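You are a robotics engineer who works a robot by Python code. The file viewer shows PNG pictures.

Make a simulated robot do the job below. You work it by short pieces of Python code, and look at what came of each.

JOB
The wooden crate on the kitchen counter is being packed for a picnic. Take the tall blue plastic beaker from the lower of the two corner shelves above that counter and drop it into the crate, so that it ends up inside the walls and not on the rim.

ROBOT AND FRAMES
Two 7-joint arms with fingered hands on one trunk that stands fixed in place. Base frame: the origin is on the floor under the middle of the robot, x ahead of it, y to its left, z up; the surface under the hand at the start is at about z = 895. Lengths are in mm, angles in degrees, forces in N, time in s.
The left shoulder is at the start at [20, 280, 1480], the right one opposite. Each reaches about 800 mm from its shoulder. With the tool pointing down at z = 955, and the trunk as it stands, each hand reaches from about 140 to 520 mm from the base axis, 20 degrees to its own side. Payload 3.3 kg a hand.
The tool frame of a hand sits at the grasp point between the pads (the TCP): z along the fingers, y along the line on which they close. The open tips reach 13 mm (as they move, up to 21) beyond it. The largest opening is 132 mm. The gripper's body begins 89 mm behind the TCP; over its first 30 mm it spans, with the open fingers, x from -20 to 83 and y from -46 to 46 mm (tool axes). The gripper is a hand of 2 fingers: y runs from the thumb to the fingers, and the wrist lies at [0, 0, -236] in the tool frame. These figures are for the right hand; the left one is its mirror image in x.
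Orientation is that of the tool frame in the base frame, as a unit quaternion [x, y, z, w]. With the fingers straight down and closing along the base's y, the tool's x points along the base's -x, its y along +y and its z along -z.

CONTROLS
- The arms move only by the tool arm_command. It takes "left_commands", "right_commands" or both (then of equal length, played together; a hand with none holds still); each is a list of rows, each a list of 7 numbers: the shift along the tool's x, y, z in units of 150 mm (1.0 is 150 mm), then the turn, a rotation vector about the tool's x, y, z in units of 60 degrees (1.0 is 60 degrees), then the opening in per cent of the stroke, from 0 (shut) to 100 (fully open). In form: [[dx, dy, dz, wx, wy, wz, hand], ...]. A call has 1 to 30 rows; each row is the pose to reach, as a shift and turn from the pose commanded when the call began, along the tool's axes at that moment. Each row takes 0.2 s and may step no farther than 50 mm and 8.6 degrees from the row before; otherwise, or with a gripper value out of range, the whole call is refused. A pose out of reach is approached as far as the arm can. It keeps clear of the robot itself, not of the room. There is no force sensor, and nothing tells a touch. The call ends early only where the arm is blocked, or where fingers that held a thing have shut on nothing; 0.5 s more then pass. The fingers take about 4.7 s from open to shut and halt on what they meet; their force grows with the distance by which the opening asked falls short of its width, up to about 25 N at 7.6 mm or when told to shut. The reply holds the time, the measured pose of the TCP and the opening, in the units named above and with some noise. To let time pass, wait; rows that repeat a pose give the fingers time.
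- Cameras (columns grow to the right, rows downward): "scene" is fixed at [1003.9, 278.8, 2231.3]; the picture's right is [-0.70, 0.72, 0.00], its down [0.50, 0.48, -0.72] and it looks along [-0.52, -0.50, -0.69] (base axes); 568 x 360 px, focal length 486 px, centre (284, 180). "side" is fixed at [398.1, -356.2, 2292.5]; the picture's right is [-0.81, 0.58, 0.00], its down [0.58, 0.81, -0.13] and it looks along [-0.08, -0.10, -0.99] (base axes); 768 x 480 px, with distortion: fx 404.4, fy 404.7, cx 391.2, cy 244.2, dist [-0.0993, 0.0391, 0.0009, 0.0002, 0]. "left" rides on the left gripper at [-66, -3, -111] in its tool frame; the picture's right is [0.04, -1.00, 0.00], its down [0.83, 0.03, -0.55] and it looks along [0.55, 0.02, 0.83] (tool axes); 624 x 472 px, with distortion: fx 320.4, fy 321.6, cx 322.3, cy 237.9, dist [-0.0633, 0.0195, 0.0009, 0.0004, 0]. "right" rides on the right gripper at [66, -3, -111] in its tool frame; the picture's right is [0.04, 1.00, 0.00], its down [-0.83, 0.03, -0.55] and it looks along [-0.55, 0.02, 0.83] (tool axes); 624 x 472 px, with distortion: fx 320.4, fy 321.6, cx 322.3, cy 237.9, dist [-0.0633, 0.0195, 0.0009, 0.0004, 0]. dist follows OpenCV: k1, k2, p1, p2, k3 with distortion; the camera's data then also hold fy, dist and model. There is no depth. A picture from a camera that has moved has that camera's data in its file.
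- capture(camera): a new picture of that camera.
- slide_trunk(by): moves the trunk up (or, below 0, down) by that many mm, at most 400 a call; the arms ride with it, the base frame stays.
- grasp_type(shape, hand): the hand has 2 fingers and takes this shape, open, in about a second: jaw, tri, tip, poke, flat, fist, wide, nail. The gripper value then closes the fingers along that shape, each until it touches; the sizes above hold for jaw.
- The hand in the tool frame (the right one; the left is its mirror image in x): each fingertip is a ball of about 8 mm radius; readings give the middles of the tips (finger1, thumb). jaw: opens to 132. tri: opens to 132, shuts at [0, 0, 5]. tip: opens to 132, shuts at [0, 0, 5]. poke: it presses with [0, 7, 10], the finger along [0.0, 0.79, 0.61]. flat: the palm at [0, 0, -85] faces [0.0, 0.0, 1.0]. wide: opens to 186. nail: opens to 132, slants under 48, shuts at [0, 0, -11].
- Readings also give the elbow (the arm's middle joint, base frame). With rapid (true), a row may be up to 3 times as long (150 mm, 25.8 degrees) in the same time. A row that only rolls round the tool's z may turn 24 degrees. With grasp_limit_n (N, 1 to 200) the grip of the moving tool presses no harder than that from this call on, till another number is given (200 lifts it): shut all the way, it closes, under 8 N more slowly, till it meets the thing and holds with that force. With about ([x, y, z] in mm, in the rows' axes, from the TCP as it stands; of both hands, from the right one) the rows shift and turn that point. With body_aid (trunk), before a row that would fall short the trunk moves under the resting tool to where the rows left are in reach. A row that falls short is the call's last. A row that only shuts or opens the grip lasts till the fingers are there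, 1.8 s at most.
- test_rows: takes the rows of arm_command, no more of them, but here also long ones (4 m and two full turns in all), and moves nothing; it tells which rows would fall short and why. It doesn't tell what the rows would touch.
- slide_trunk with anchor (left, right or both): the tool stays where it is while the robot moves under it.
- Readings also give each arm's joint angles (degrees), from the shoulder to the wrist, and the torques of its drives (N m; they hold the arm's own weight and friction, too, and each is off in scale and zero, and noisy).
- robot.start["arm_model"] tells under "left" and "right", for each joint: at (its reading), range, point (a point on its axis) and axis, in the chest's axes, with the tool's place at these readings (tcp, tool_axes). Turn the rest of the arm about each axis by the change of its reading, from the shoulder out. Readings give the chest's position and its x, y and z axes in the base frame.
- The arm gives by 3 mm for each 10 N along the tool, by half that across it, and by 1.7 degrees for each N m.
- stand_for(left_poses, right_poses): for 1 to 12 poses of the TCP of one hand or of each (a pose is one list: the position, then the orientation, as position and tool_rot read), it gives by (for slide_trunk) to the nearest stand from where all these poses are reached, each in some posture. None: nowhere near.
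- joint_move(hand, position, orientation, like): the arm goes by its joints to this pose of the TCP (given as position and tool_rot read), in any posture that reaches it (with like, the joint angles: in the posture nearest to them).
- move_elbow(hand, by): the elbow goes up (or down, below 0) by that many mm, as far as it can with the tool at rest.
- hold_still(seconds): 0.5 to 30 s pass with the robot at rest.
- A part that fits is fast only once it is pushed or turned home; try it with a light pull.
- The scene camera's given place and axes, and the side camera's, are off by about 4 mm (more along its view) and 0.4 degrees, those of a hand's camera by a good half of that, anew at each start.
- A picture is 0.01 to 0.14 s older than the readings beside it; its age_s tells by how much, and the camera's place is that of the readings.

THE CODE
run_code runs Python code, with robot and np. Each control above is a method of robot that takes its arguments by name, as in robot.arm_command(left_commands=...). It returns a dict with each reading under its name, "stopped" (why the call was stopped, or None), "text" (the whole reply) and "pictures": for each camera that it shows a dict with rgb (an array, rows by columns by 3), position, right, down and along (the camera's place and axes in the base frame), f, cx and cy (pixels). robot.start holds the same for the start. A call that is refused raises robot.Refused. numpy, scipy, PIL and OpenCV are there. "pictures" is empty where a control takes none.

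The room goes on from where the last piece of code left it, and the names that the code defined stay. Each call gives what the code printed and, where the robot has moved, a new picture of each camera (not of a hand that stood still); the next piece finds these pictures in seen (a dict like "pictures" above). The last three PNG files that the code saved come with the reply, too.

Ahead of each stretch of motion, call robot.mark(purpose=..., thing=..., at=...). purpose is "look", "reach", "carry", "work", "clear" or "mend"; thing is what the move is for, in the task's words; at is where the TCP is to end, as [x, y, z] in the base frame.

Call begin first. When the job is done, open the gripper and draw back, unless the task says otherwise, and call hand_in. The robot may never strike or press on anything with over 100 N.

Request:
begin()

```text
The code runs in /workdir/runs/start0.
clock: 0.0
left_position: [283.5, -26.1, 1580.7]
left_tool_rot: [0.0, 1.0, 0.0, 0.0]
left_finger_gap: 131.8
left_shape: jaw
left_fingertips: [[-0.4, 74.0, 4.6], [0.1, -75.0, 5.2]]
left_joint angles: [165.8, -19.5, -133.6, 54.0, -12.5, 102.2, -52.8]
left_joint torques: [8.48, 6.79, -0.81, -5.53, -0.06, 0.13, 0.01]
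left_elbow: [102.8, 163.0, 1735.3]
right_position: [322.5, -451.5, 1535.4]
right_tool_rot: [0.0, 1.0, 0.001, -0.001]
right_finger_gap: 132.2
right_shape: jaw
right_fingertips: [[-0.4, 74.3, 4.8], [0.2, -73.5, 4.7]]
right_joint angles: [168.9, 6.1, 139.6, 79.9, 48.5, 86.5, 97.7]
right_joint torques: [6.4, -3.31, -0.25, -5.91, 0.06, 0.07, 0.01]
right_elbow: [94.9, -327.4, 1757.8]
trunk travel left (down, up): [-761.0, 0.0]
chest position: [2.7, -3.1, 1479.6]
chest axes: [[1.0, 0.0002, -0.0018], [-0.0002, 1.0, 0.0019], [0.0018, -0.0019, 1.0]]
at 0 s; pictures: scene, right, left, side
```

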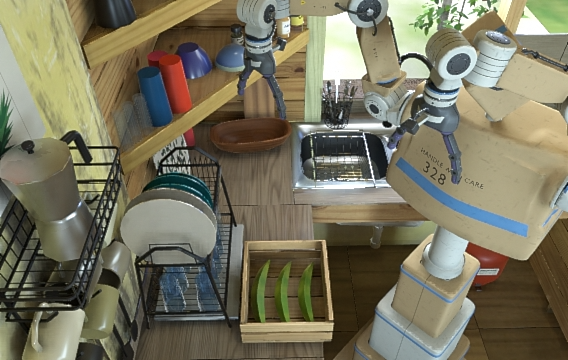

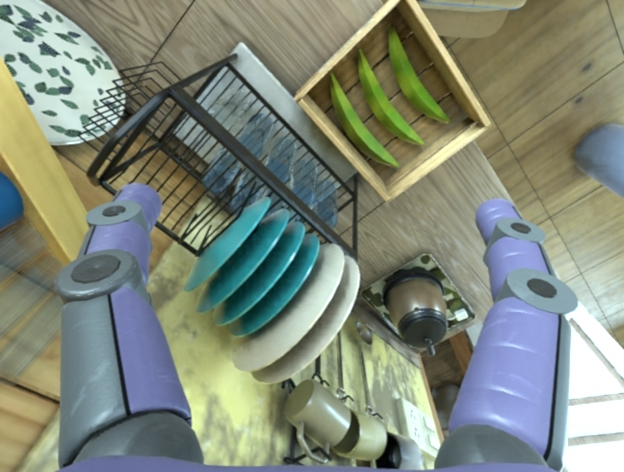

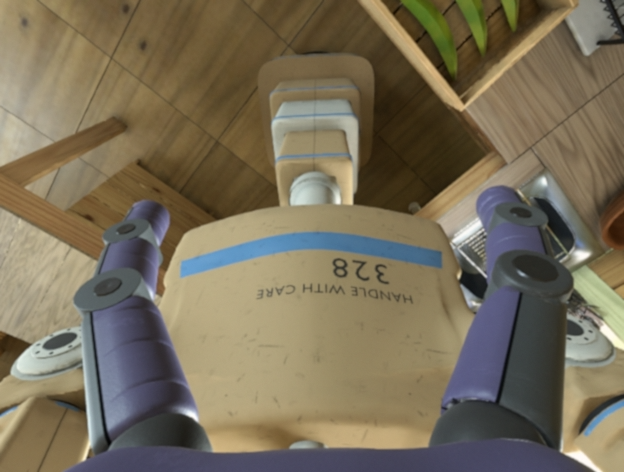

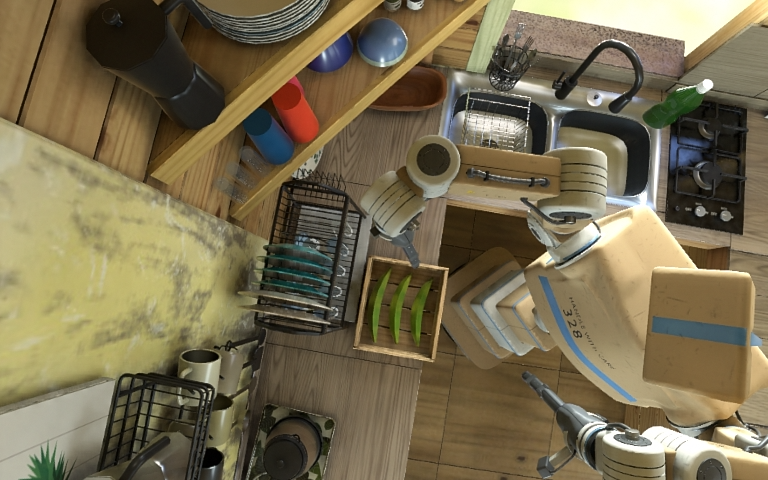

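```python
import numpy as np, cv2
from PIL import Image
S=robot.start
print(S.keys())
P=S['pictures']
for k,v in P.items():
    print(k,{a:b for a,b in v.items() if a!='rgb'})
print(S['arm_model'])
def crop(p,box,s,name):
    im=Image.fromarray(p['rgb']).crop(box)
    im=im.resize((im.width*s,im.height*s),Image.BICUBIC); im.save(name)
crop(P['scene'],(70,0,310,190),5,'a.png')
crop(P['side'],(150,30,400,250),5,'b.png')
```

```text
dict_keys(['stopped', 'text', 'clock', 'left_position', 'left_tool_rot', 'left_finger_gap', 'left_shape', 'left_fingertips', 'left_joint angles', 'left_joint torques', 'left_elbow', 'right_position', 'right_tool_rot', 'right_finger_gap', 'right_shape', 'right_fingertips', 'right_joint angles', 'right_joint torques', 'right_elbow', 'trunk travel left (down, up)', 'chest position', 'chest axes', 'pictures', 'arm_model'])
scene {'position': array([1003.9,  278.8, 2231.3]), 'right': array([-0.697,  0.717,  0.   ]), 'down': array([ 0.4964,  0.4825, -0.7216]), 'along': array([-0.5174, -0.503 , -0.6923]), 'f': 486.5, 'cx': 284.0, 'cy': 180.0, 'age_s': 0.024}
right {'position': array([ 254.8, -454. , 1647.2]), 'right': array([-0.0413,  0.9992,  0.0021]), 'down': array([0.8331, 0.0333, 0.5521]), 'along': array([ 0.5516,  0.0246, -0.8338]), 'f': 320.4, 'cx': 322.3, 'cy': 237.9, 'fy': 321.6, 'dist': array([-0.0633,  0.0195,  0.0009,  0.0004,  0.    ]), 'model': 'radial', 'age_s': 0.026}
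left {'position': array([ 349.1,  -29.9, 1691.9]), 'right': array([-4.100e-02, -9.992e-01,  4.000e-04]), 'down': array([-0.8325,  0.0344,  0.5529]), 'along': array([-0.5525,  0.0224, -0.8332]), 'f': 320.4, 'cx': 322.3, 'cy': 237.9, 'fy': 321.6, 'dist': array([-0.0633,  0.0195,  0.0009,  0.0004,  0.    ]), 'model': 'radial', 'age_s': 0.036}
side {'position': array([ 398.1, -356.2, 2292.5]), 'right': array([-0.8126,  0.5828,  0.    ]), 'down': array([ 0.5779,  0.8059, -0.1289]), 'along': array([-0.0751, -0.1048, -0.9917]), 'f': 404.4, 'cx': 391.2, 'cy': 244.2, 'fy': 404.7, 'dist': array([-0.0993,  0.0391,  0.0009,  0.0002,  0.    ]), 'model': 'radial', 'age_s': 0.038}
{'left': {'at': [165.79, -19.54, -133.57, 54.04, -12.55, 102.24, -52.83], 'range': [[-66.0, 170.0], [-23.0, 147.0], [-147.0, 147.0], [2.0, 144.0], [-84.0, 84.0], [-115.0, 115.0], [-172.0, 172.0]], 'point': [[16.5, 217.0, 0.5], [16.5, 283.0, 0.4], [36.5, 254.0, 80.3], [100.5, 166.8, 255.4], [220.0, 22.2, 325.1], [275.0, -19.5, 340.4], [275.2, -19.7, 285.4]], 'axis': [[0.0, -1.0, 0.0019], [-0.97, 0.0005, 0.2432], [-0.2292, 0.3328, -0.9147], [0.7589, 0.6496, 0.0462], [0.1724, -0.132, -0.9761], [0.6043, 0.7967, -0.001], [-0.0036, 0.004, 1.0]], 'slides': [False, False, False, False, False, False, False], 'tcp': [275.9, -20.4, 104.1], 'tool_axes': [[-1.0, 0.0001, -0.0036], [0.0001, 1.0, -0.004], [0.0036, -0.004, -1.0]]}, 'right': {'at': [168.9, 6.08, 139.58, 79.88, 48.46, 86.51, 97.68], 'range': [[-66.0, 170.0], [-23.0, 147.0], [-147.0, 147.0], [2.0, 144.0], [-84.0, 84.0], [-115.0, 115.0], [-172.0, 172.0]], 'point': [[16.5, -211.3, 1.4], [16.5, -277.4, 1.5], [33.0, -286.5, 86.8], [92.4, -326.0, 279.8], [243.8, -455.0, 300.9], [313.8, -445.6, 296.8], [314.0, -445.8, 241.8]], 'axis': [[0.0, -1.0, 0.0019], [0.9817, -0.0004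, -0.1903], [0.1892, -0.1041, 0.9764], [0.6518, 0.757, -0.0456], [0.0572, 0.0109, 0.9983], [-0.1337, 0.991, -0.0032], [0.0032, -0.0028, -1.0]], 'slides': [False, False, False, False, False, False, False], 'tcp': [314.6, -446.3, 60.5], 'tool_axes': [[-1.0, -0.0001, -0.0032], [0.0, 1.0, -0.0028], [0.0032, -0.0028, -1.0]]}}
at 0 s; pictures: a.png, b.png
```

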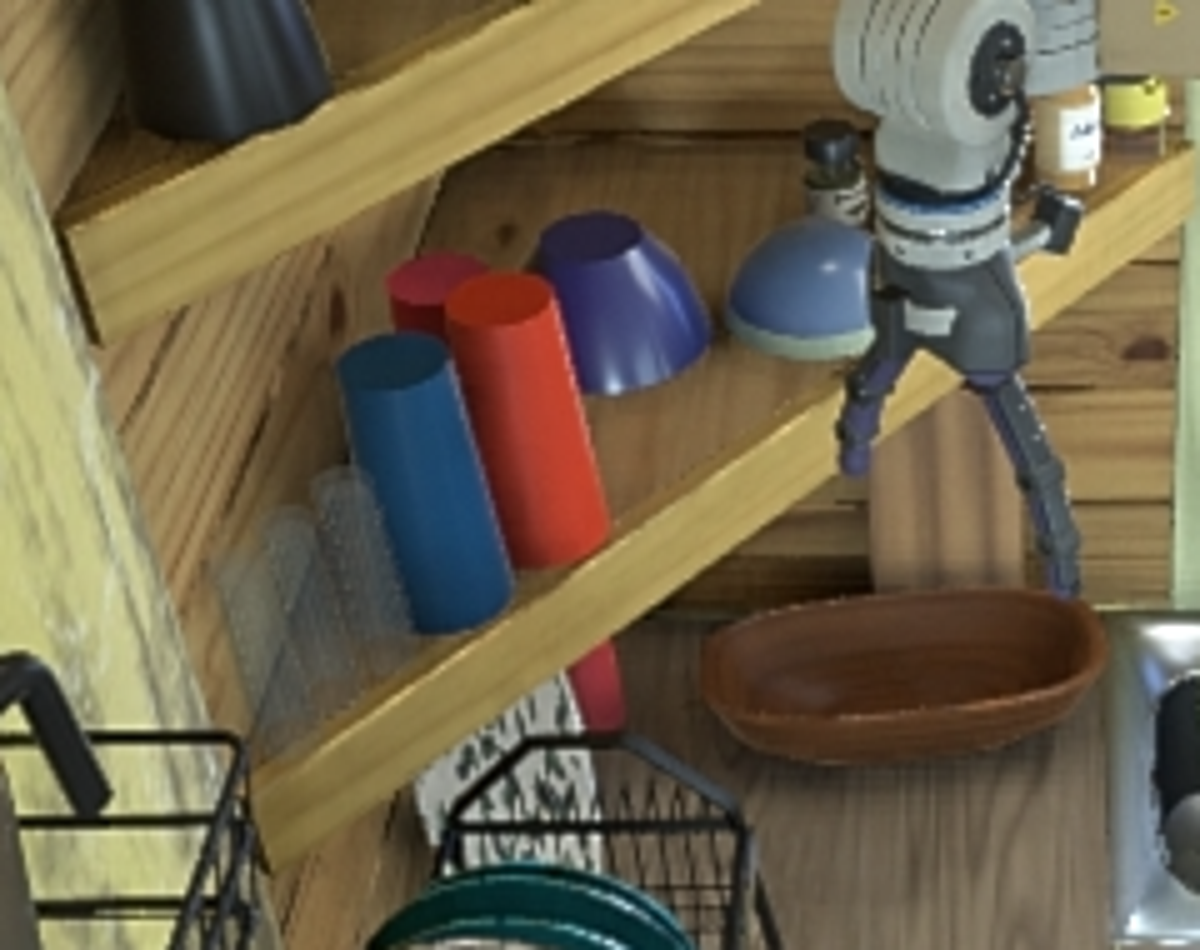

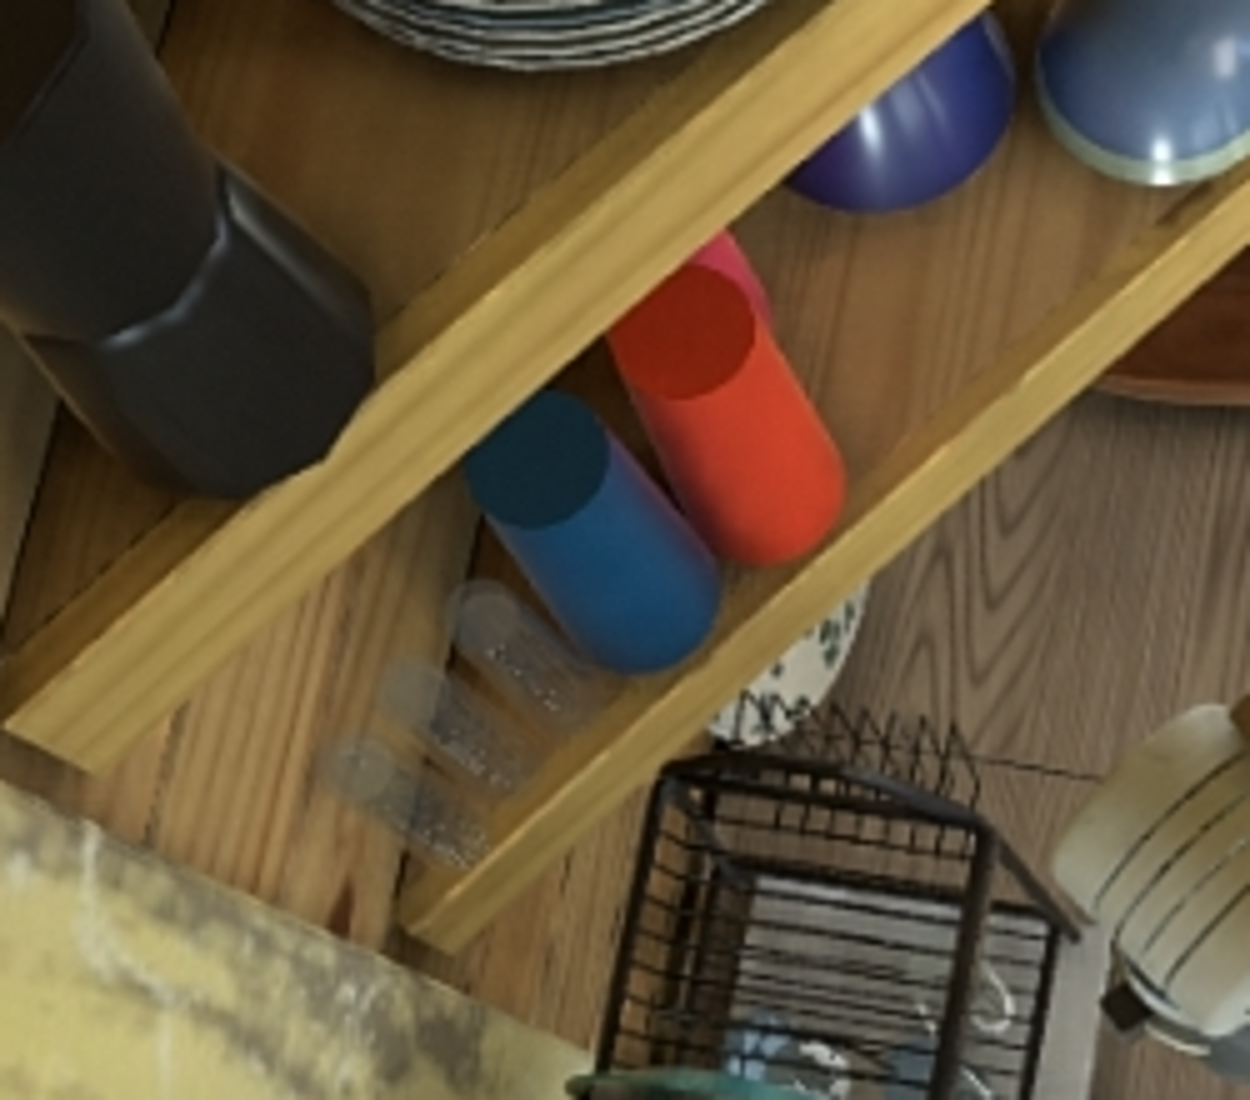

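```python
from scipy.spatial.transform import Rotation as Rot
def Kd(p):
    K=np.array([[p['f'],0,p['cx']],[0,p.get('fy',p['f']),p['cy']],[0,0,1.]])
    return K,np.array(p.get('dist',np.zeros(5)),float)
def ray(p,uv):
    K,d=Kd(p)
    x=cv2.undistortPointsIter(np.array([[uv]],float),K,d,None,None,(3,50,1e-9))[0,0]
    v=x[0]*np.array(p['right'])+x[1]*np.array(p['down'])+np.array(p['along'])
    return np.array(p['position'],float),v/np.linalg.norm(v)
def proj(p,X):
    X=np.atleast_2d(np.array(X,float))-p['position']
    c=np.stack([X@p['right'],X@p['down'],X@p['along']],1)
    K,d=Kd(p)
    return cv2.projectPoints(c,np.zeros(3),np.zeros(3),K,d)[0][:,0]
def tri(*obs):
    A=np.zeros((3,3));b=np.zeros(3);rs=[]
    for p,uv in obs:
        o,v=ray(p,uv);M=np.eye(3)-np.outer(v,v);A+=M;b+=M@o;rs.append((o,M))
    X=np.linalg.solve(A,b)
    return X.round(1),[round(float(np.linalg.norm(M@(X-o))),1) for o,M in rs]
def atz(p,uv,z):
    o,v=ray(p,uv);return (o+v*(z-o[2])/v[2]).round(1)
sc,sd,rt=P['scene'],P['side'],P['right']
A=lambda x,y:(70+x/5-.5,y/5-.5)
B=lambda x,y:(150+x/5-.5,30+y/5-.5)
print('blue top',tri((sc,A(394,361)),(sd,B(537,459))))
print('red top',tri((sc,A(499,298)),(sd,B(683,332))))
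print('lower shelf end top',tri((sc,A(250,805)),(sd,B(418,932))))
print('lower shelf end bot',tri((sc,A(270,872)),(sd,B(447,953))))
print('upper shelf end top',tri((sc,A(68,232)),(sd,B(5,728))))
print('upper shelf end bot',tri((sc,A(103,345)),(sd,B(95,775))))
for n,a,b in [('c1',(243,241),(368,257)),('c2',(326,240),(448,267)),('c3',(334,323),(434,361)),('c4',(240,324),(354,349))]:
    print(n,tri((sc,a),(sd,b)))
crop(sc,(220,220,350,360),7,'a.png')
crop(sd,(335,235,470,380),7,'b.png')
crop(rt,(0,0,624,472),2,'c.png')
```

```text
blue top (array([ 417.7, -810.7, 1514. ]), [3.3, 3.3])
red top (array([ 338.3, -820.7, 1516.4]), [3.8, 3.8])
lower shelf end top (array([ 599.6, -738. , 1346.1]), [3.5, 3.5])
lower shelf end bot (array([ 601.9, -737.8, 1298.1]), [1.7, 1.7])
upper shelf end top (array([ 601.9, -736.2, 1691. ]), [3.5, 3.5])
upper shelf end bot (array([ 602.4, -737. , 1633.8]), [2.7, 2.7])
c1 (array([ 386.2, -502.1, 1013.9]), [1.7, 1.7])
c2 (array([ 192.8, -324.6, 1000.2]), [3.2, 3.2])
c3 (array([ 404.1, -113.6, 1002.6]), [2.8, 2.8])
c4 (array([ 588.1, -293.2, 1009.6]), [1.7, 1.7])
at 0 s; pictures: a.png, b.png, c.png
```

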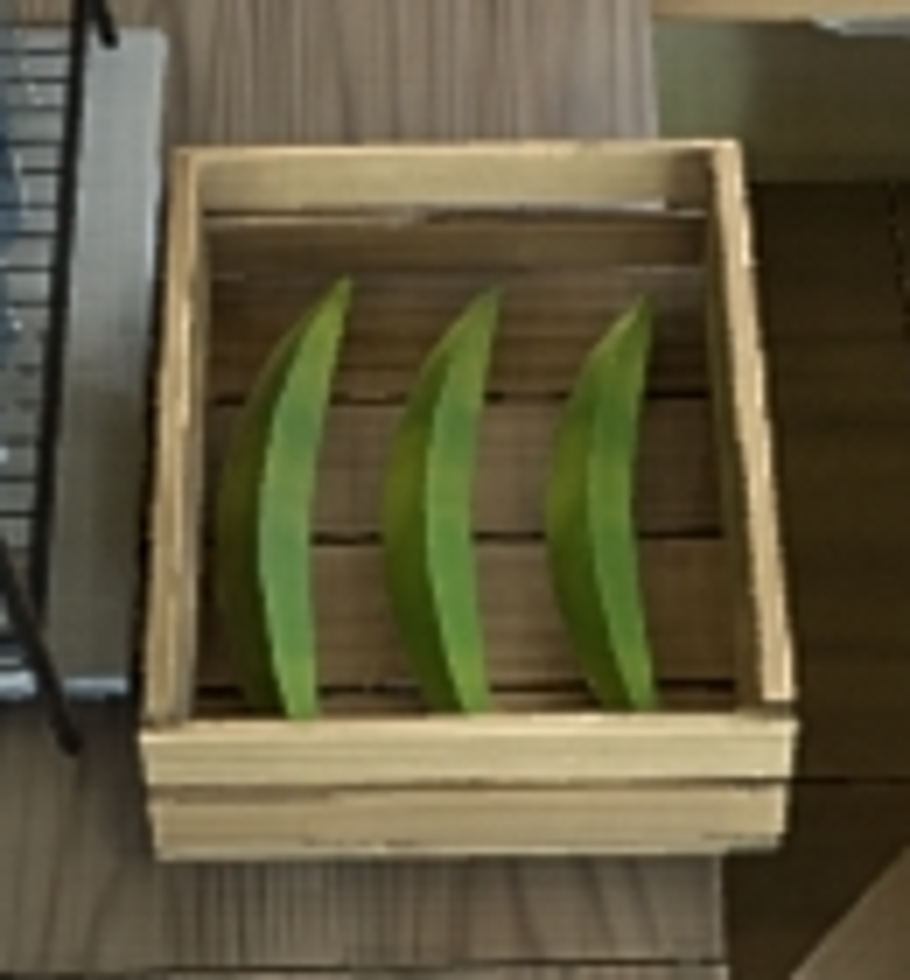

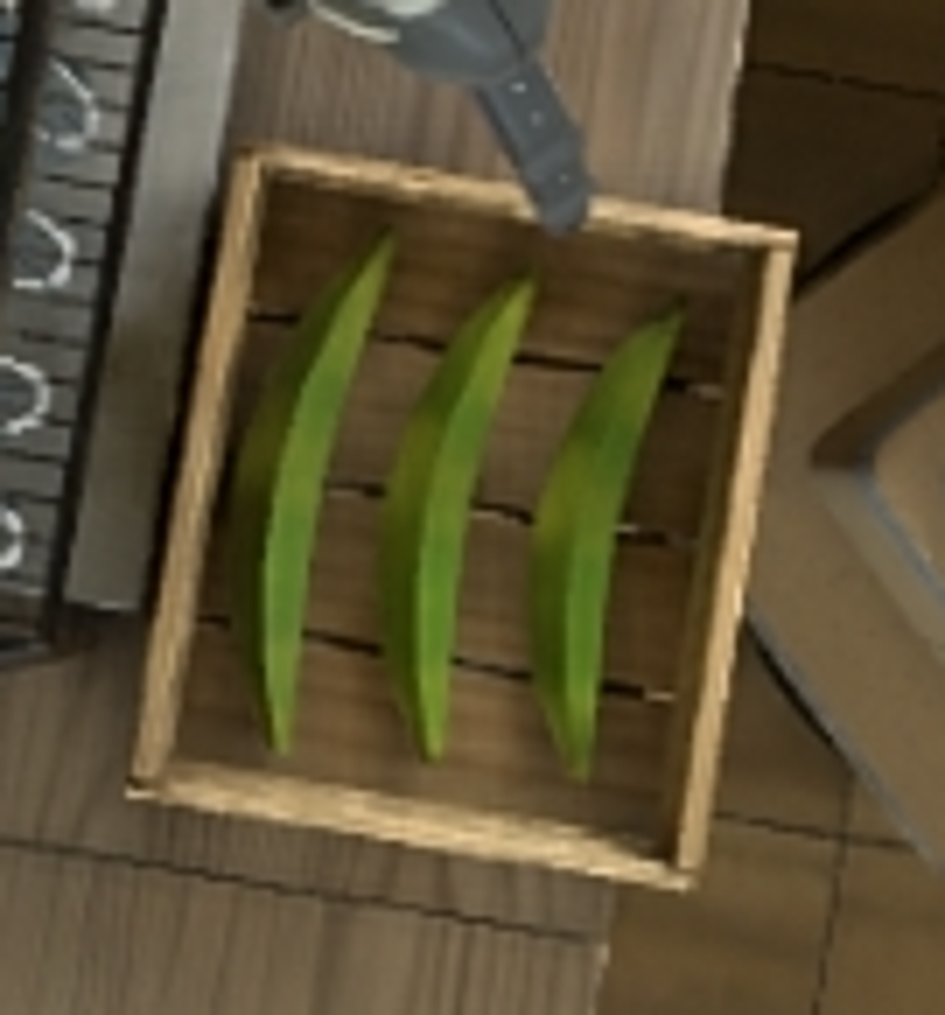

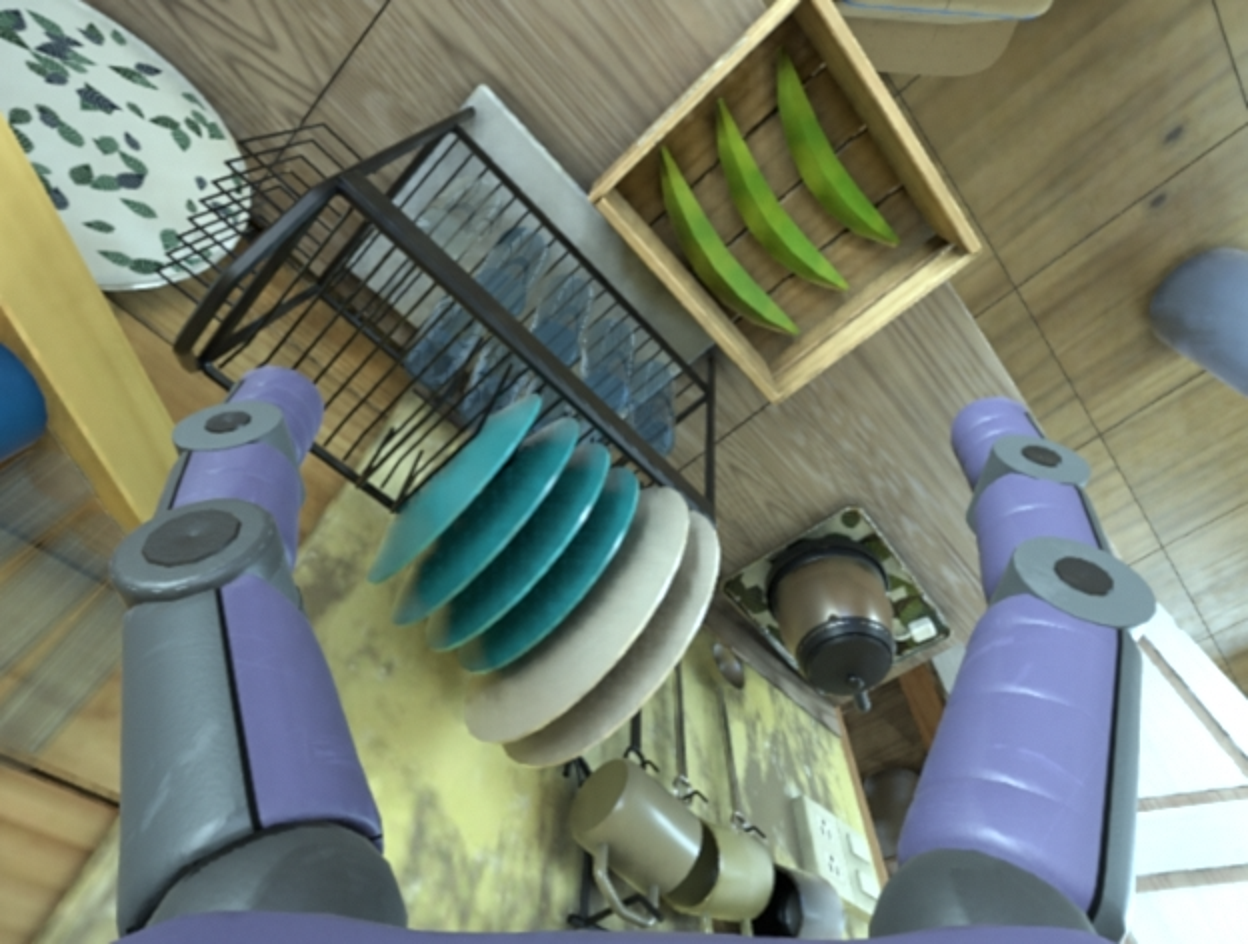

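```python
def avg(cam,n=6):
    ps=[robot.capture(camera=cam)['pictures'][cam] for _ in range(n)]
    p=dict(ps[-1]);p['rgb']=np.mean([q['rgb'] for q in ps],0).round().astype(np.uint8);return p
sc=avg('scene');sd=avg('side');rt=avg('right')
crop(sc,(105,40,215,180),9,'a.png')
crop(sd,(205,70,335,230),8,'b.png')
crop(rt,(0,40,160,400),4,'c.png')
```

```text
at 0 s; pictures: a.png, b.png, c.png
```

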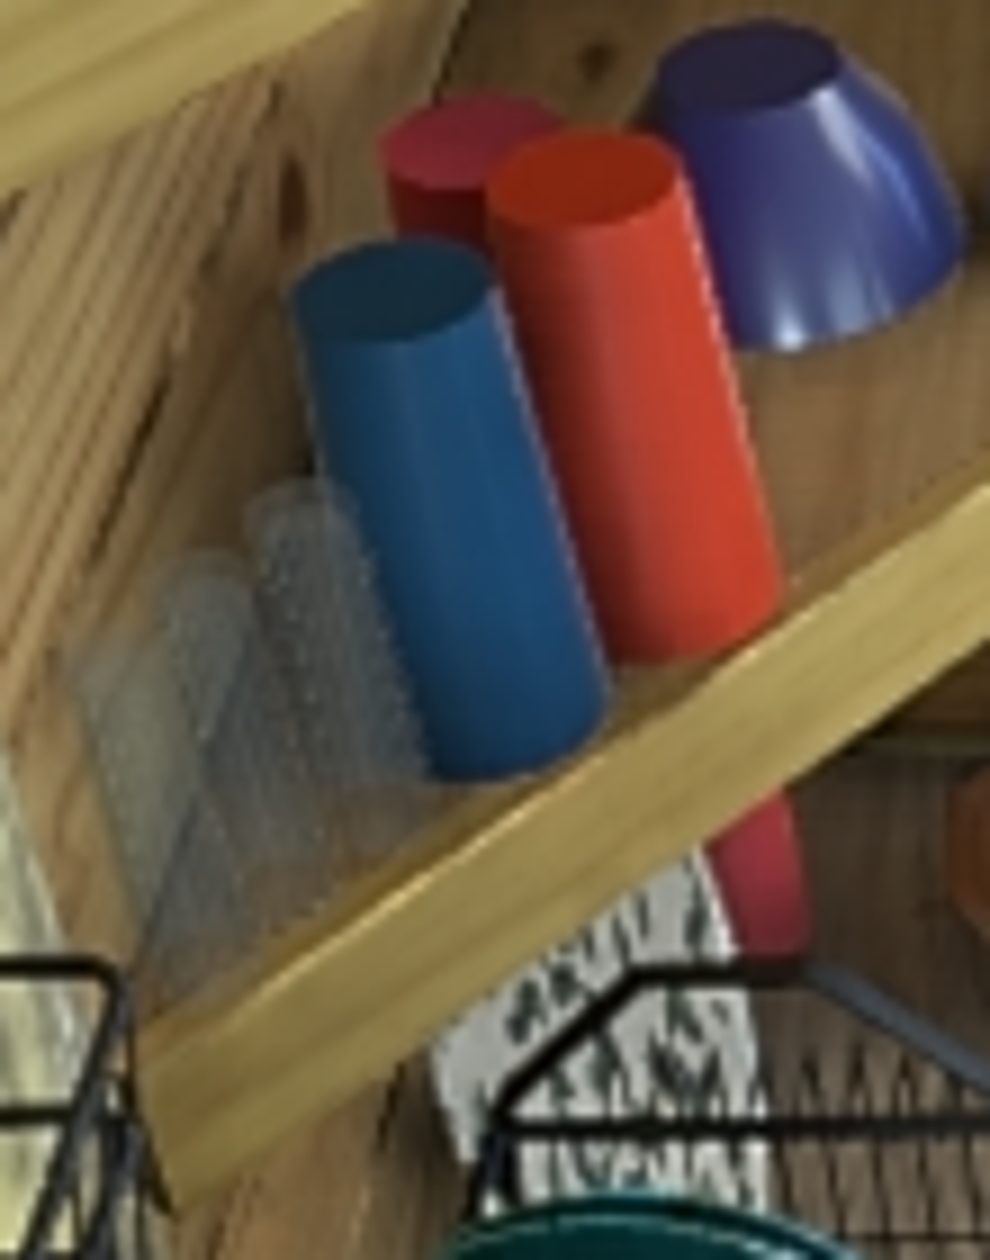

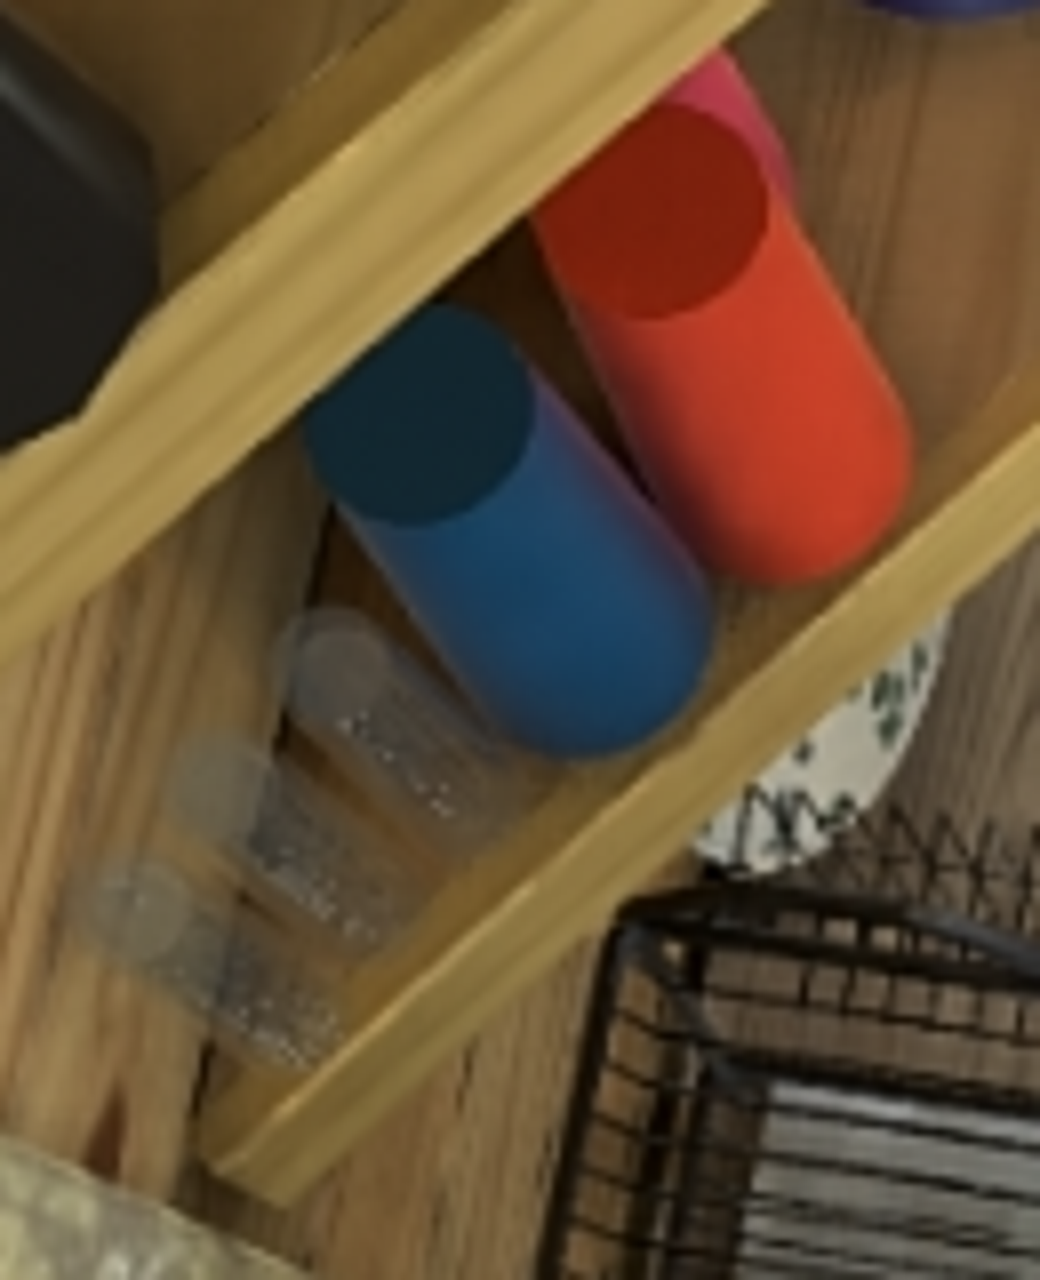

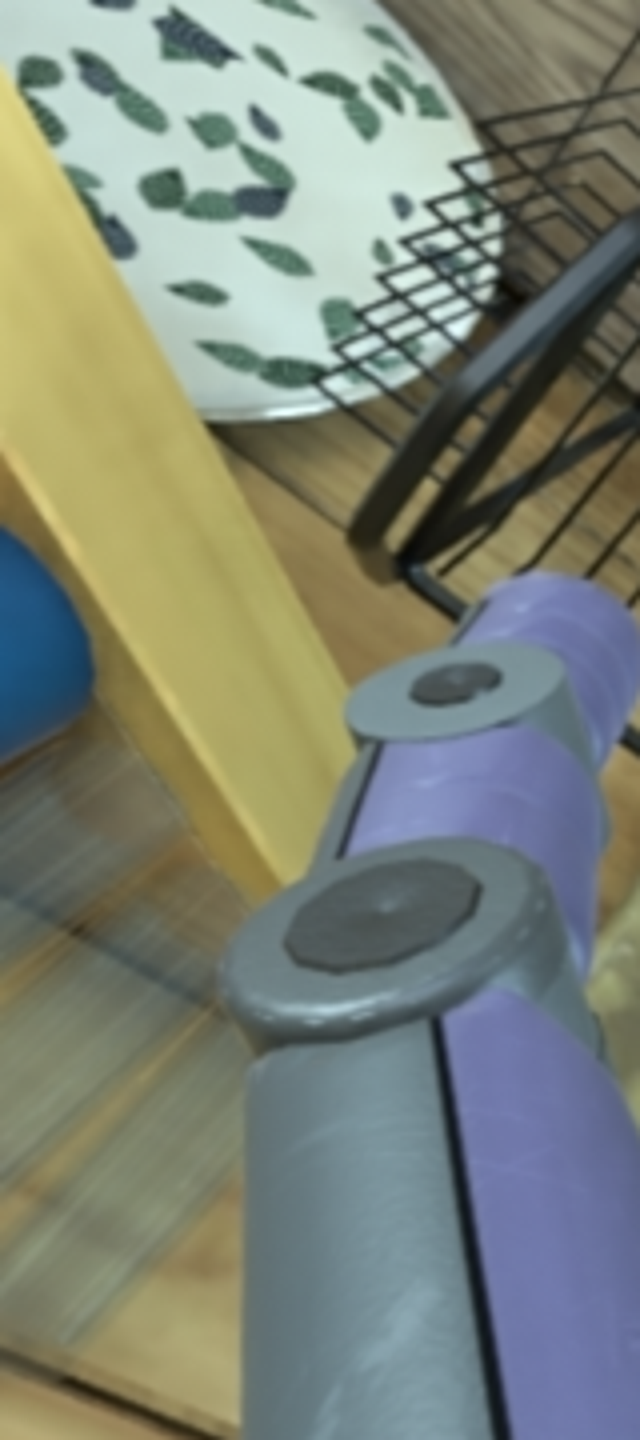

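```python
from scipy.optimize import least_squares
A=lambda x,y:(105+(x+.5)/9-.5,40+(y+.5)/9-.5)
B=lambda x,y:(205+(x+.5)/8-.5,70+(y+.5)/8-.5)
C=lambda x,y:(0+(x+.5)/4-.5,40+(y+.5)/4-.5)
def hit(p,uv,z):
    o,v=ray(p,uv);return o+v*(z-o[2])/v[2]
def fitc(obs,x0):
    f=lambda q:[np.linalg.norm(hit(p,uv,q[2])[:2]-q[:2])-q[3] for p,uv in obs]
    r=least_squares(f,x0);return r.x.round(1),np.std(r.fun).round(2)
bt=[(sc,A(*u)) for u in [(293,298),(330,258),(400,239),(465,246),(497,281),(460,323),(390,342),(320,331)]]+[(sd,B(*u)) for u in [(305,425),(335,497),(405,526),(490,495),(534,410),(505,333),(445,303)]]
bb=[(sc,A(*u)) for u in [(440,777),(490,781),(545,768),(590,738),(610,700)]]+[(sd,B(*u)) for u in [(535,748),(590,760),(650,740),(695,695),(715,630)]]
print(fitc(bt,[418,-811,1514,33]));print(fitc(bb,[418,-811,1344,36]))
rtp=[(sc,A(*u)) for u in [(487,188),(520,148),(590,130),(655,139),(683,170),(650,210),(580,227),(515,217)]]+[(sd,B(*u)) for u in [(570,293),(640,320),(720,292),(768,205),(740,132),(685,103)]]
rb=[(sc,A(*u)) for u in [(615,660),(670,662),(730,647),(765,622),(781,590)]]+[(sd,B(*u)) for u in [(730,570),(790,585),(850,563),(895,518),(913,455)]]
print(fitc(rtp,[338,-820,1514,33]));print(fitc(rb,[338,-811,1344,36]))
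print('pink top',hit(sc,A(475,140),1515))
print('g1',tri((sc,A(302,505)),(sd,B(335,665))))
print('g2',tri((sc,A(205,575)),(sd,B(222,785))))
print('g3',tri((sc,A(112,640)),(sd,B(130,915))))
# shelf front top edge
for z in (1340,1346,1352):
    print(z,[atz(sc,A(*u),z)[:2] for u in [(250,1000),(600,748),(985,488)]],[atz(sd,B(*u),z)[:2] for u in [(222,1165),(520,893),(1035,428)]],[atz(rt,C(*u),z)[:2] for u in [(5,445),(270,875)]])
print('rt blue base',[atz(rt,C(*u),1346) for u in [(10,530),(60,580),(92,660)]])
```

```text
(array([ 417.3, -810.5, 1515. ,   30.8]), np.float64(2.24))
(array([ 417.5, -807.2, 1357.8,   39.1]), np.float64(1.96))
(array([ 338.4, -821.7, 1516.4,   31.4]), np.float64(1.97))
(array([ 337.5, -819.2, 1357.8,   40.2]), np.float64(2.03))
pink top [ 349.3354144  -870.45603652 1515.        ]
g1 (array([ 475.7, -787.1, 1474. ]), [3.8, 3.8])
g2 (array([ 517.7, -776. , 1475. ]), [3.0, 3.0])
g3 (array([ 557.1, -759.2, 1479.5]), [4.3, 4.3])
1340 [array([ 550.5, -759.3]), array([ 395.8, -786.9]), array([ 206.3, -813.5])] [array([ 598.9, -740.4]), array([ 477.6, -757.4]), array([ 264.4, -788.5])] [array([ 365.2, -775.4]), array([ 500.8, -760.6])]
1346 [array([ 553.5, -752.3]), array([ 399.9, -779.7]), array([ 211.6, -806.1])] [array([ 597.6, -738. ]), array([ 477.1, -754.9]), array([ 265.2, -785.7])] [array([ 363.1, -769.1]), array([ 496. , -754.6])]
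1352 [array([ 556.6, -745.3]), array([ 404. , -772.5]), array([ 217. , -798.8])] [array([ 596.4, -735.6]), array([ 476.6, -752.4]), array([ 266.1, -783. ])] [array([ 360.9, -762.8]), array([ 491.2, -748.6])]
rt blue base [array([ 385.7, -779.5, 1346. ]), array([ 399.4, -773. , 1346. ]), array([ 423.2, -775.7, 1346. ])]
at 0 s; pictures: none, as the robot has not moved
```

```python
crop(sc,(220,0,320,130),9,'a.png')
crop(sc,(370,50,480,195),8,'b.png')
crop(sd,(230,160,440,345),5,'c.png')
AM=S['arm_model']['right']
chest=np.array(S['chest position']);CA=np.array(S['chest axes']).T
def fk(q):
    T=np.eye(4);pts=[]
    for i in range(7):
        a=np.array(AM['axis'][i]);a=a/np.linalg.norm(a);p=np.array(AM['point'][i])
        pts.append(chest+CA@(T[:3,:3]@p+T[:3,3]))
        R=Rot.from_rotvec(a*np.radians(q[i]-AM['at'][i])).as_matrix()
        M=np.eye(4);M[:3,:3]=R;M[:3,3]=p-R@p;T=T@M
    pos=chest+CA@(T[:3,:3]@np.array(AM['tcp'])+T[:3,3])
    R=CA@T[:3,:3]@np.array(AM['tool_axes']).T
    return pos,Rot.from_matrix(R),pts
rng=np.array(AM['range'])
def ik(pos,R,q0):
    def f(q):
        p,r,_=fk(q)
        return np.r_[p-pos,(r*R.inv()).as_rotvec()*300,(q-q0)*0.01]
    r=least_squares(f,np.clip(q0,rng[:,0]+.1,rng[:,1]-.1),bounds=(rng[:,0],rng[:,1]))
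    return r.x,np.linalg.norm(r.fun[:6])
def ori(az,tilt):
    a,t=np.radians([az,tilt])
    z=np.array([np.cos(a)*np.cos(t),np.sin(a)*np.cos(t),-np.sin(t)])
    x=np.array([np.cos(a)*np.sin(t),np.sin(a)*np.sin(t),np.cos(t)])
    return Rot.from_matrix(np.stack([x,np.cross(z,x),z],1))
q0=np.array(S['right_joint angles'])
print(fk(q0)[0])
for az in (270,265,262,260,257,254):
    for t in (0,10,20):
        q,e=ik(np.array([417,-807,1498.]),ori(az,t),q0);print(az,t,q.round(0),round(e,1))
for az in (262,255,250,240):
    print(az,robot.stand_for(right_poses=[[417,-807,1498]+list(ori(az,0).as_quat())])['text'])
```

```text
[ 317.51510342 -449.28316882 1538.54182314]
270 0 [86.  4. 77. 69. 14. 17.  9.] 0.0
270 10 [95.  5. 79. 66. 22. 19.  3.] 0.0
270 20 [104.   9.  81.  58.  32.  24.   0.] 0.0
265 0 [86.  7. 73. 60. 20. 26. 14.] 0.0
265 10 [94.  8. 76. 56. 27. 28. 10.] 0.0
265 20 [103.  14.  78.  46.  37.  33.   9.] 0.0
262 0 [86.  9. 70. 53. 24. 33. 18.] 0.0
262 10 [95. 11. 74. 49. 32. 34. 15.] 0.0
262 20 [105.  18.  77.  35.  42.  41.  17.] 0.0
260 0 [87. 12. 68. 48. 28. 37. 22.] 0.0
260 10 [96. 14. 72. 42. 35. 39. 19.] 0.0
260 20 [107.  23.  80.  23.  44.  50.  21.] 0.0
257 0 [89. 16. 66. 35. 35. 45. 29.] 0.0
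257 10 [99. 22. 72. 24. 42. 51. 28.] 0.0
257 20 [107.  25.  91.  19.  30.  61.  10.] 0.0
254 0 [93. 23. 73. 19. 33. 59. 28.] 0.0
254 10 [100.  24.  85.  18.  27.  63.  15.] 0.0
254 20 [104.  28. 105.  12.   1.  70. -15.] 1.1
262 by: 0.0
255 by: None
250 by: None
240 by: None
at 0 s; pictures: scene, side, a.png, b.png, c.png
```

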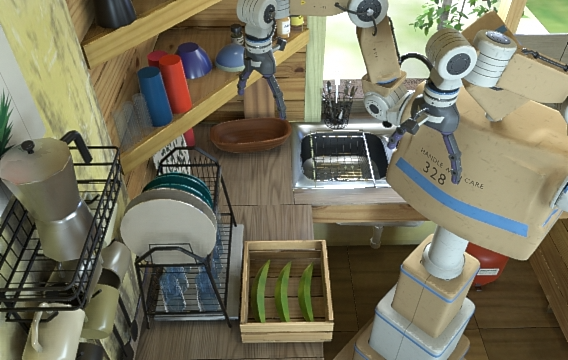

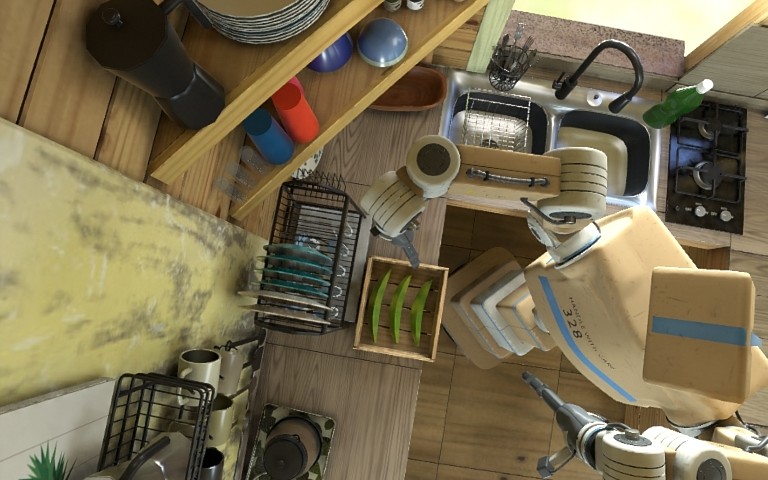

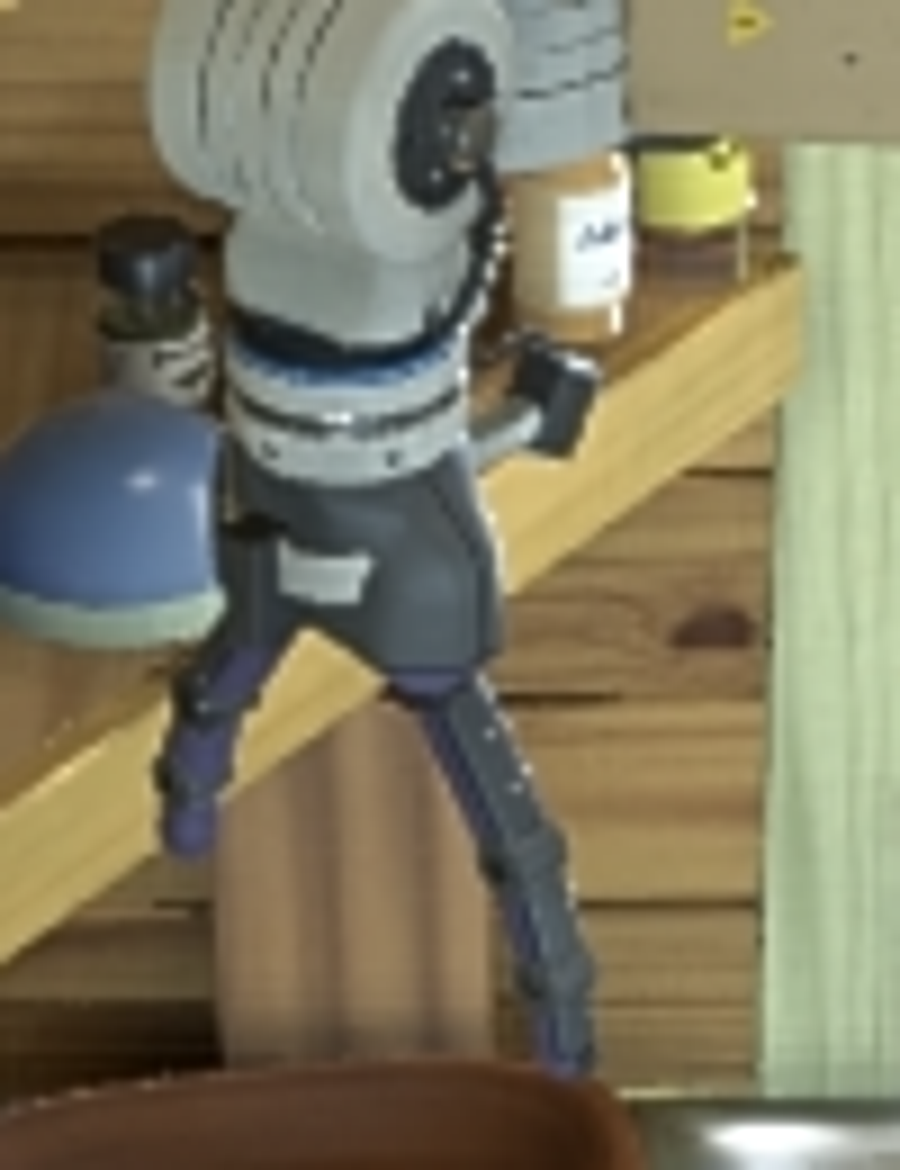

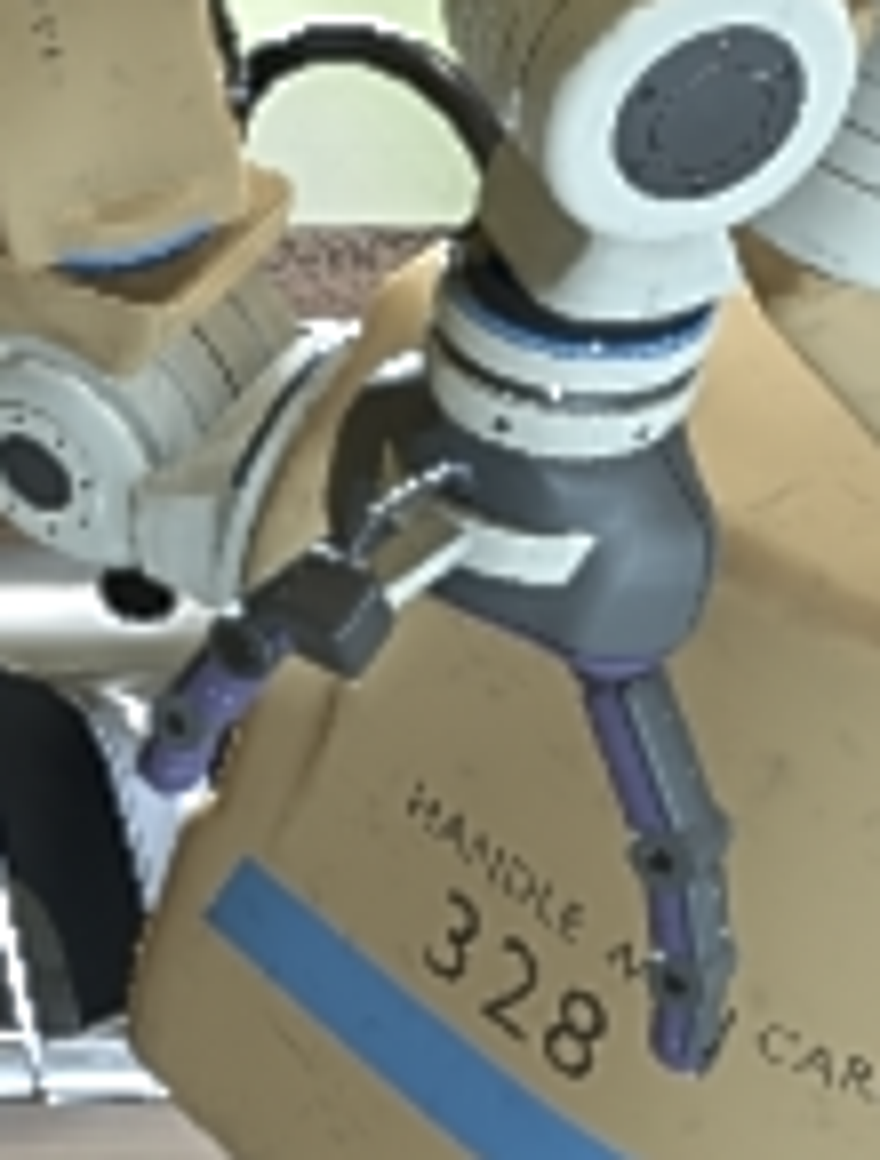

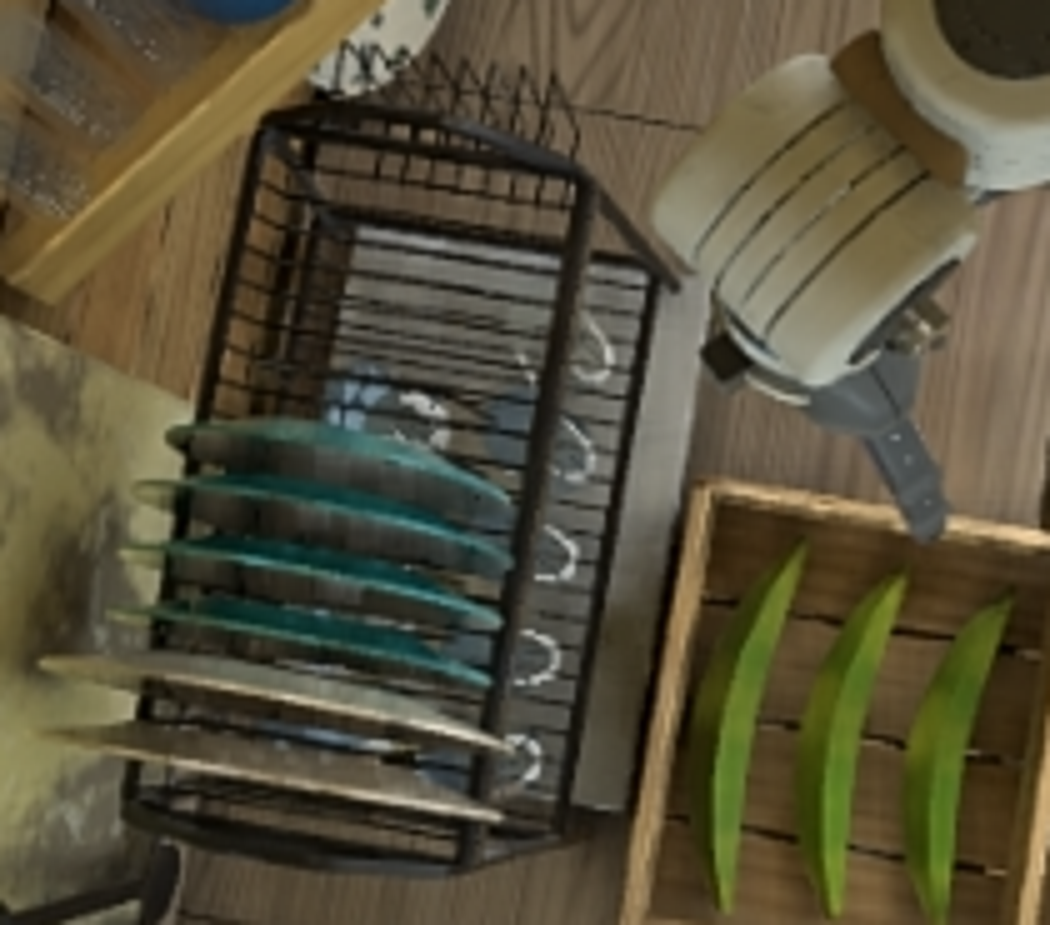

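```python
R0=Rot.from_quat(S['right_tool_rot']);p0=np.array(S['right_position'])
chest=chest+(p0-fk(q0)[0])
def intool(p,uv,pos,R,x):
    o,v=ray(p,uv);o=R.inv().apply(o-pos);v=R.inv().apply(v);return (o+v*(x-o[0])/v[0]).round(1)
for uv,x in [((520.5,228),10),((541.5,287),11),((113.5,211),10),((95.5,268),11)]:
    print(intool(rt,uv,p0,R0,x))
print(proj(rt,p0+R0.apply([[0,74,5],[0,-74,5]])))
D=lambda x,y:(230+x/5-.5,160+y/5-.5)
print('rack near corner',tri((sd,D(585,180)),(rt,(171,91)),(sc,(219,165))))
print('rack other',tri((sd,D(470,860)),(sc,(208,264))))
print('rack far',tri((sd,D(265,125)),(rt,(95,178))))
print('rack handle',tri((sd,D(440,120)),(sc,(194,148))))
E=lambda x,y:(335+x/7-.5,235+y/7-.5)
F=lambda x,y:(220+x/7-.5,220+y/7-.5)
G=lambda x,y:(x/2-.25,y/2-.25)
for n,o in dict(c1=[(sc,F(175,148)),(sd,E(240,148)),(rt,G(588,197))],c2=[(sc,F(738,140)),(sd,E(798,232))],c3=[(sc,F(798,718)),(sd,E(695,888)),(rt,G(982,250))],c4=[(sc,F(140,730)),(sd,E(128,795)),(rt,G(775,403))],
 b1a=[(sc,F(348,278)),(sd,E(392,232)),(rt,G(664,147))],b2a=[(sc,F(495,288)),(sd,E(533,272)),(rt,G(721,98))],b3a=[(sc,F(648,297)),(sd,E(681,310)),(rt,G(783,52))],
 b1b=[(sd,E(281,756)),(rt,G(798,332))],b2b=[(sd,E(433,762)),(rt,G(848,288))],b3b=[(sd,E(578,780)),(rt,G(898,243))],
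 floor=[(sc,F(350,540)),(sd,E(358,492))],
 bot4=[(sc,F(157,860)),(sd,E(140,785))]).items():
    print(n,tri(*o))
```

```text
[ 10.   73.3 -13.3]
[ 11.   61.3 -46.8]
[ 10.  -76.  -11.5]
[ 11.  -62.6 -44.7]
[[491.8372268  225.32255649]
 [146.4276408  212.96688439]]
rack near corner (array([ 333.2, -651.7, 1207.6]), [4.2, 8.0, 5.4])
rack other (array([ 598.4, -386.9, 1207.2]), [1.2, 1.2])
rack far (array([ 461.7, -794.2, 1191.7]), [5.5, 5.5])
rack handle (array([ 384.4, -702.4, 1283. ]), [0.3, 0.3])
c1 (array([ 375.2, -505.3,  999.9]), [4.2, 5.2, 7.4])
c2 (array([ 195.5, -323.9, 1006. ]), [0.7, 0.7])
c3 (array([ 402.1, -113.6, 1004.8]), [0.5, 5.5, 5.3])
c4 (array([ 585.3, -295.9,  999.7]), [4.5, 4.4, 7.6])
b1a (array([ 336.7, -434.7,  931.6]), [2.6, 6.9, 8.7])
b2a (array([ 291.8, -380.7,  931.7]), [3.2, 7.7, 9.9])
b3a (array([ 247.6, -325. ,  935.4]), [2.4, 5.2, 7.1])
b1b (array([ 529.5, -260.4,  910.7]), [5.0, 5.0])
b2b (array([ 469.5, -216.9,  927.9]), [6.2, 6.2])
b3b (array([ 418. , -170.1,  925.3]), [6.4, 6.4])
floor (array([ 428.7, -344.7,  912.1]), [0.7, 0.7])
bot4 (array([ 593.9, -291.8,  915.6]), [1.3, 1.3])
at 0 s; pictures: none, as the robot has not moved
```

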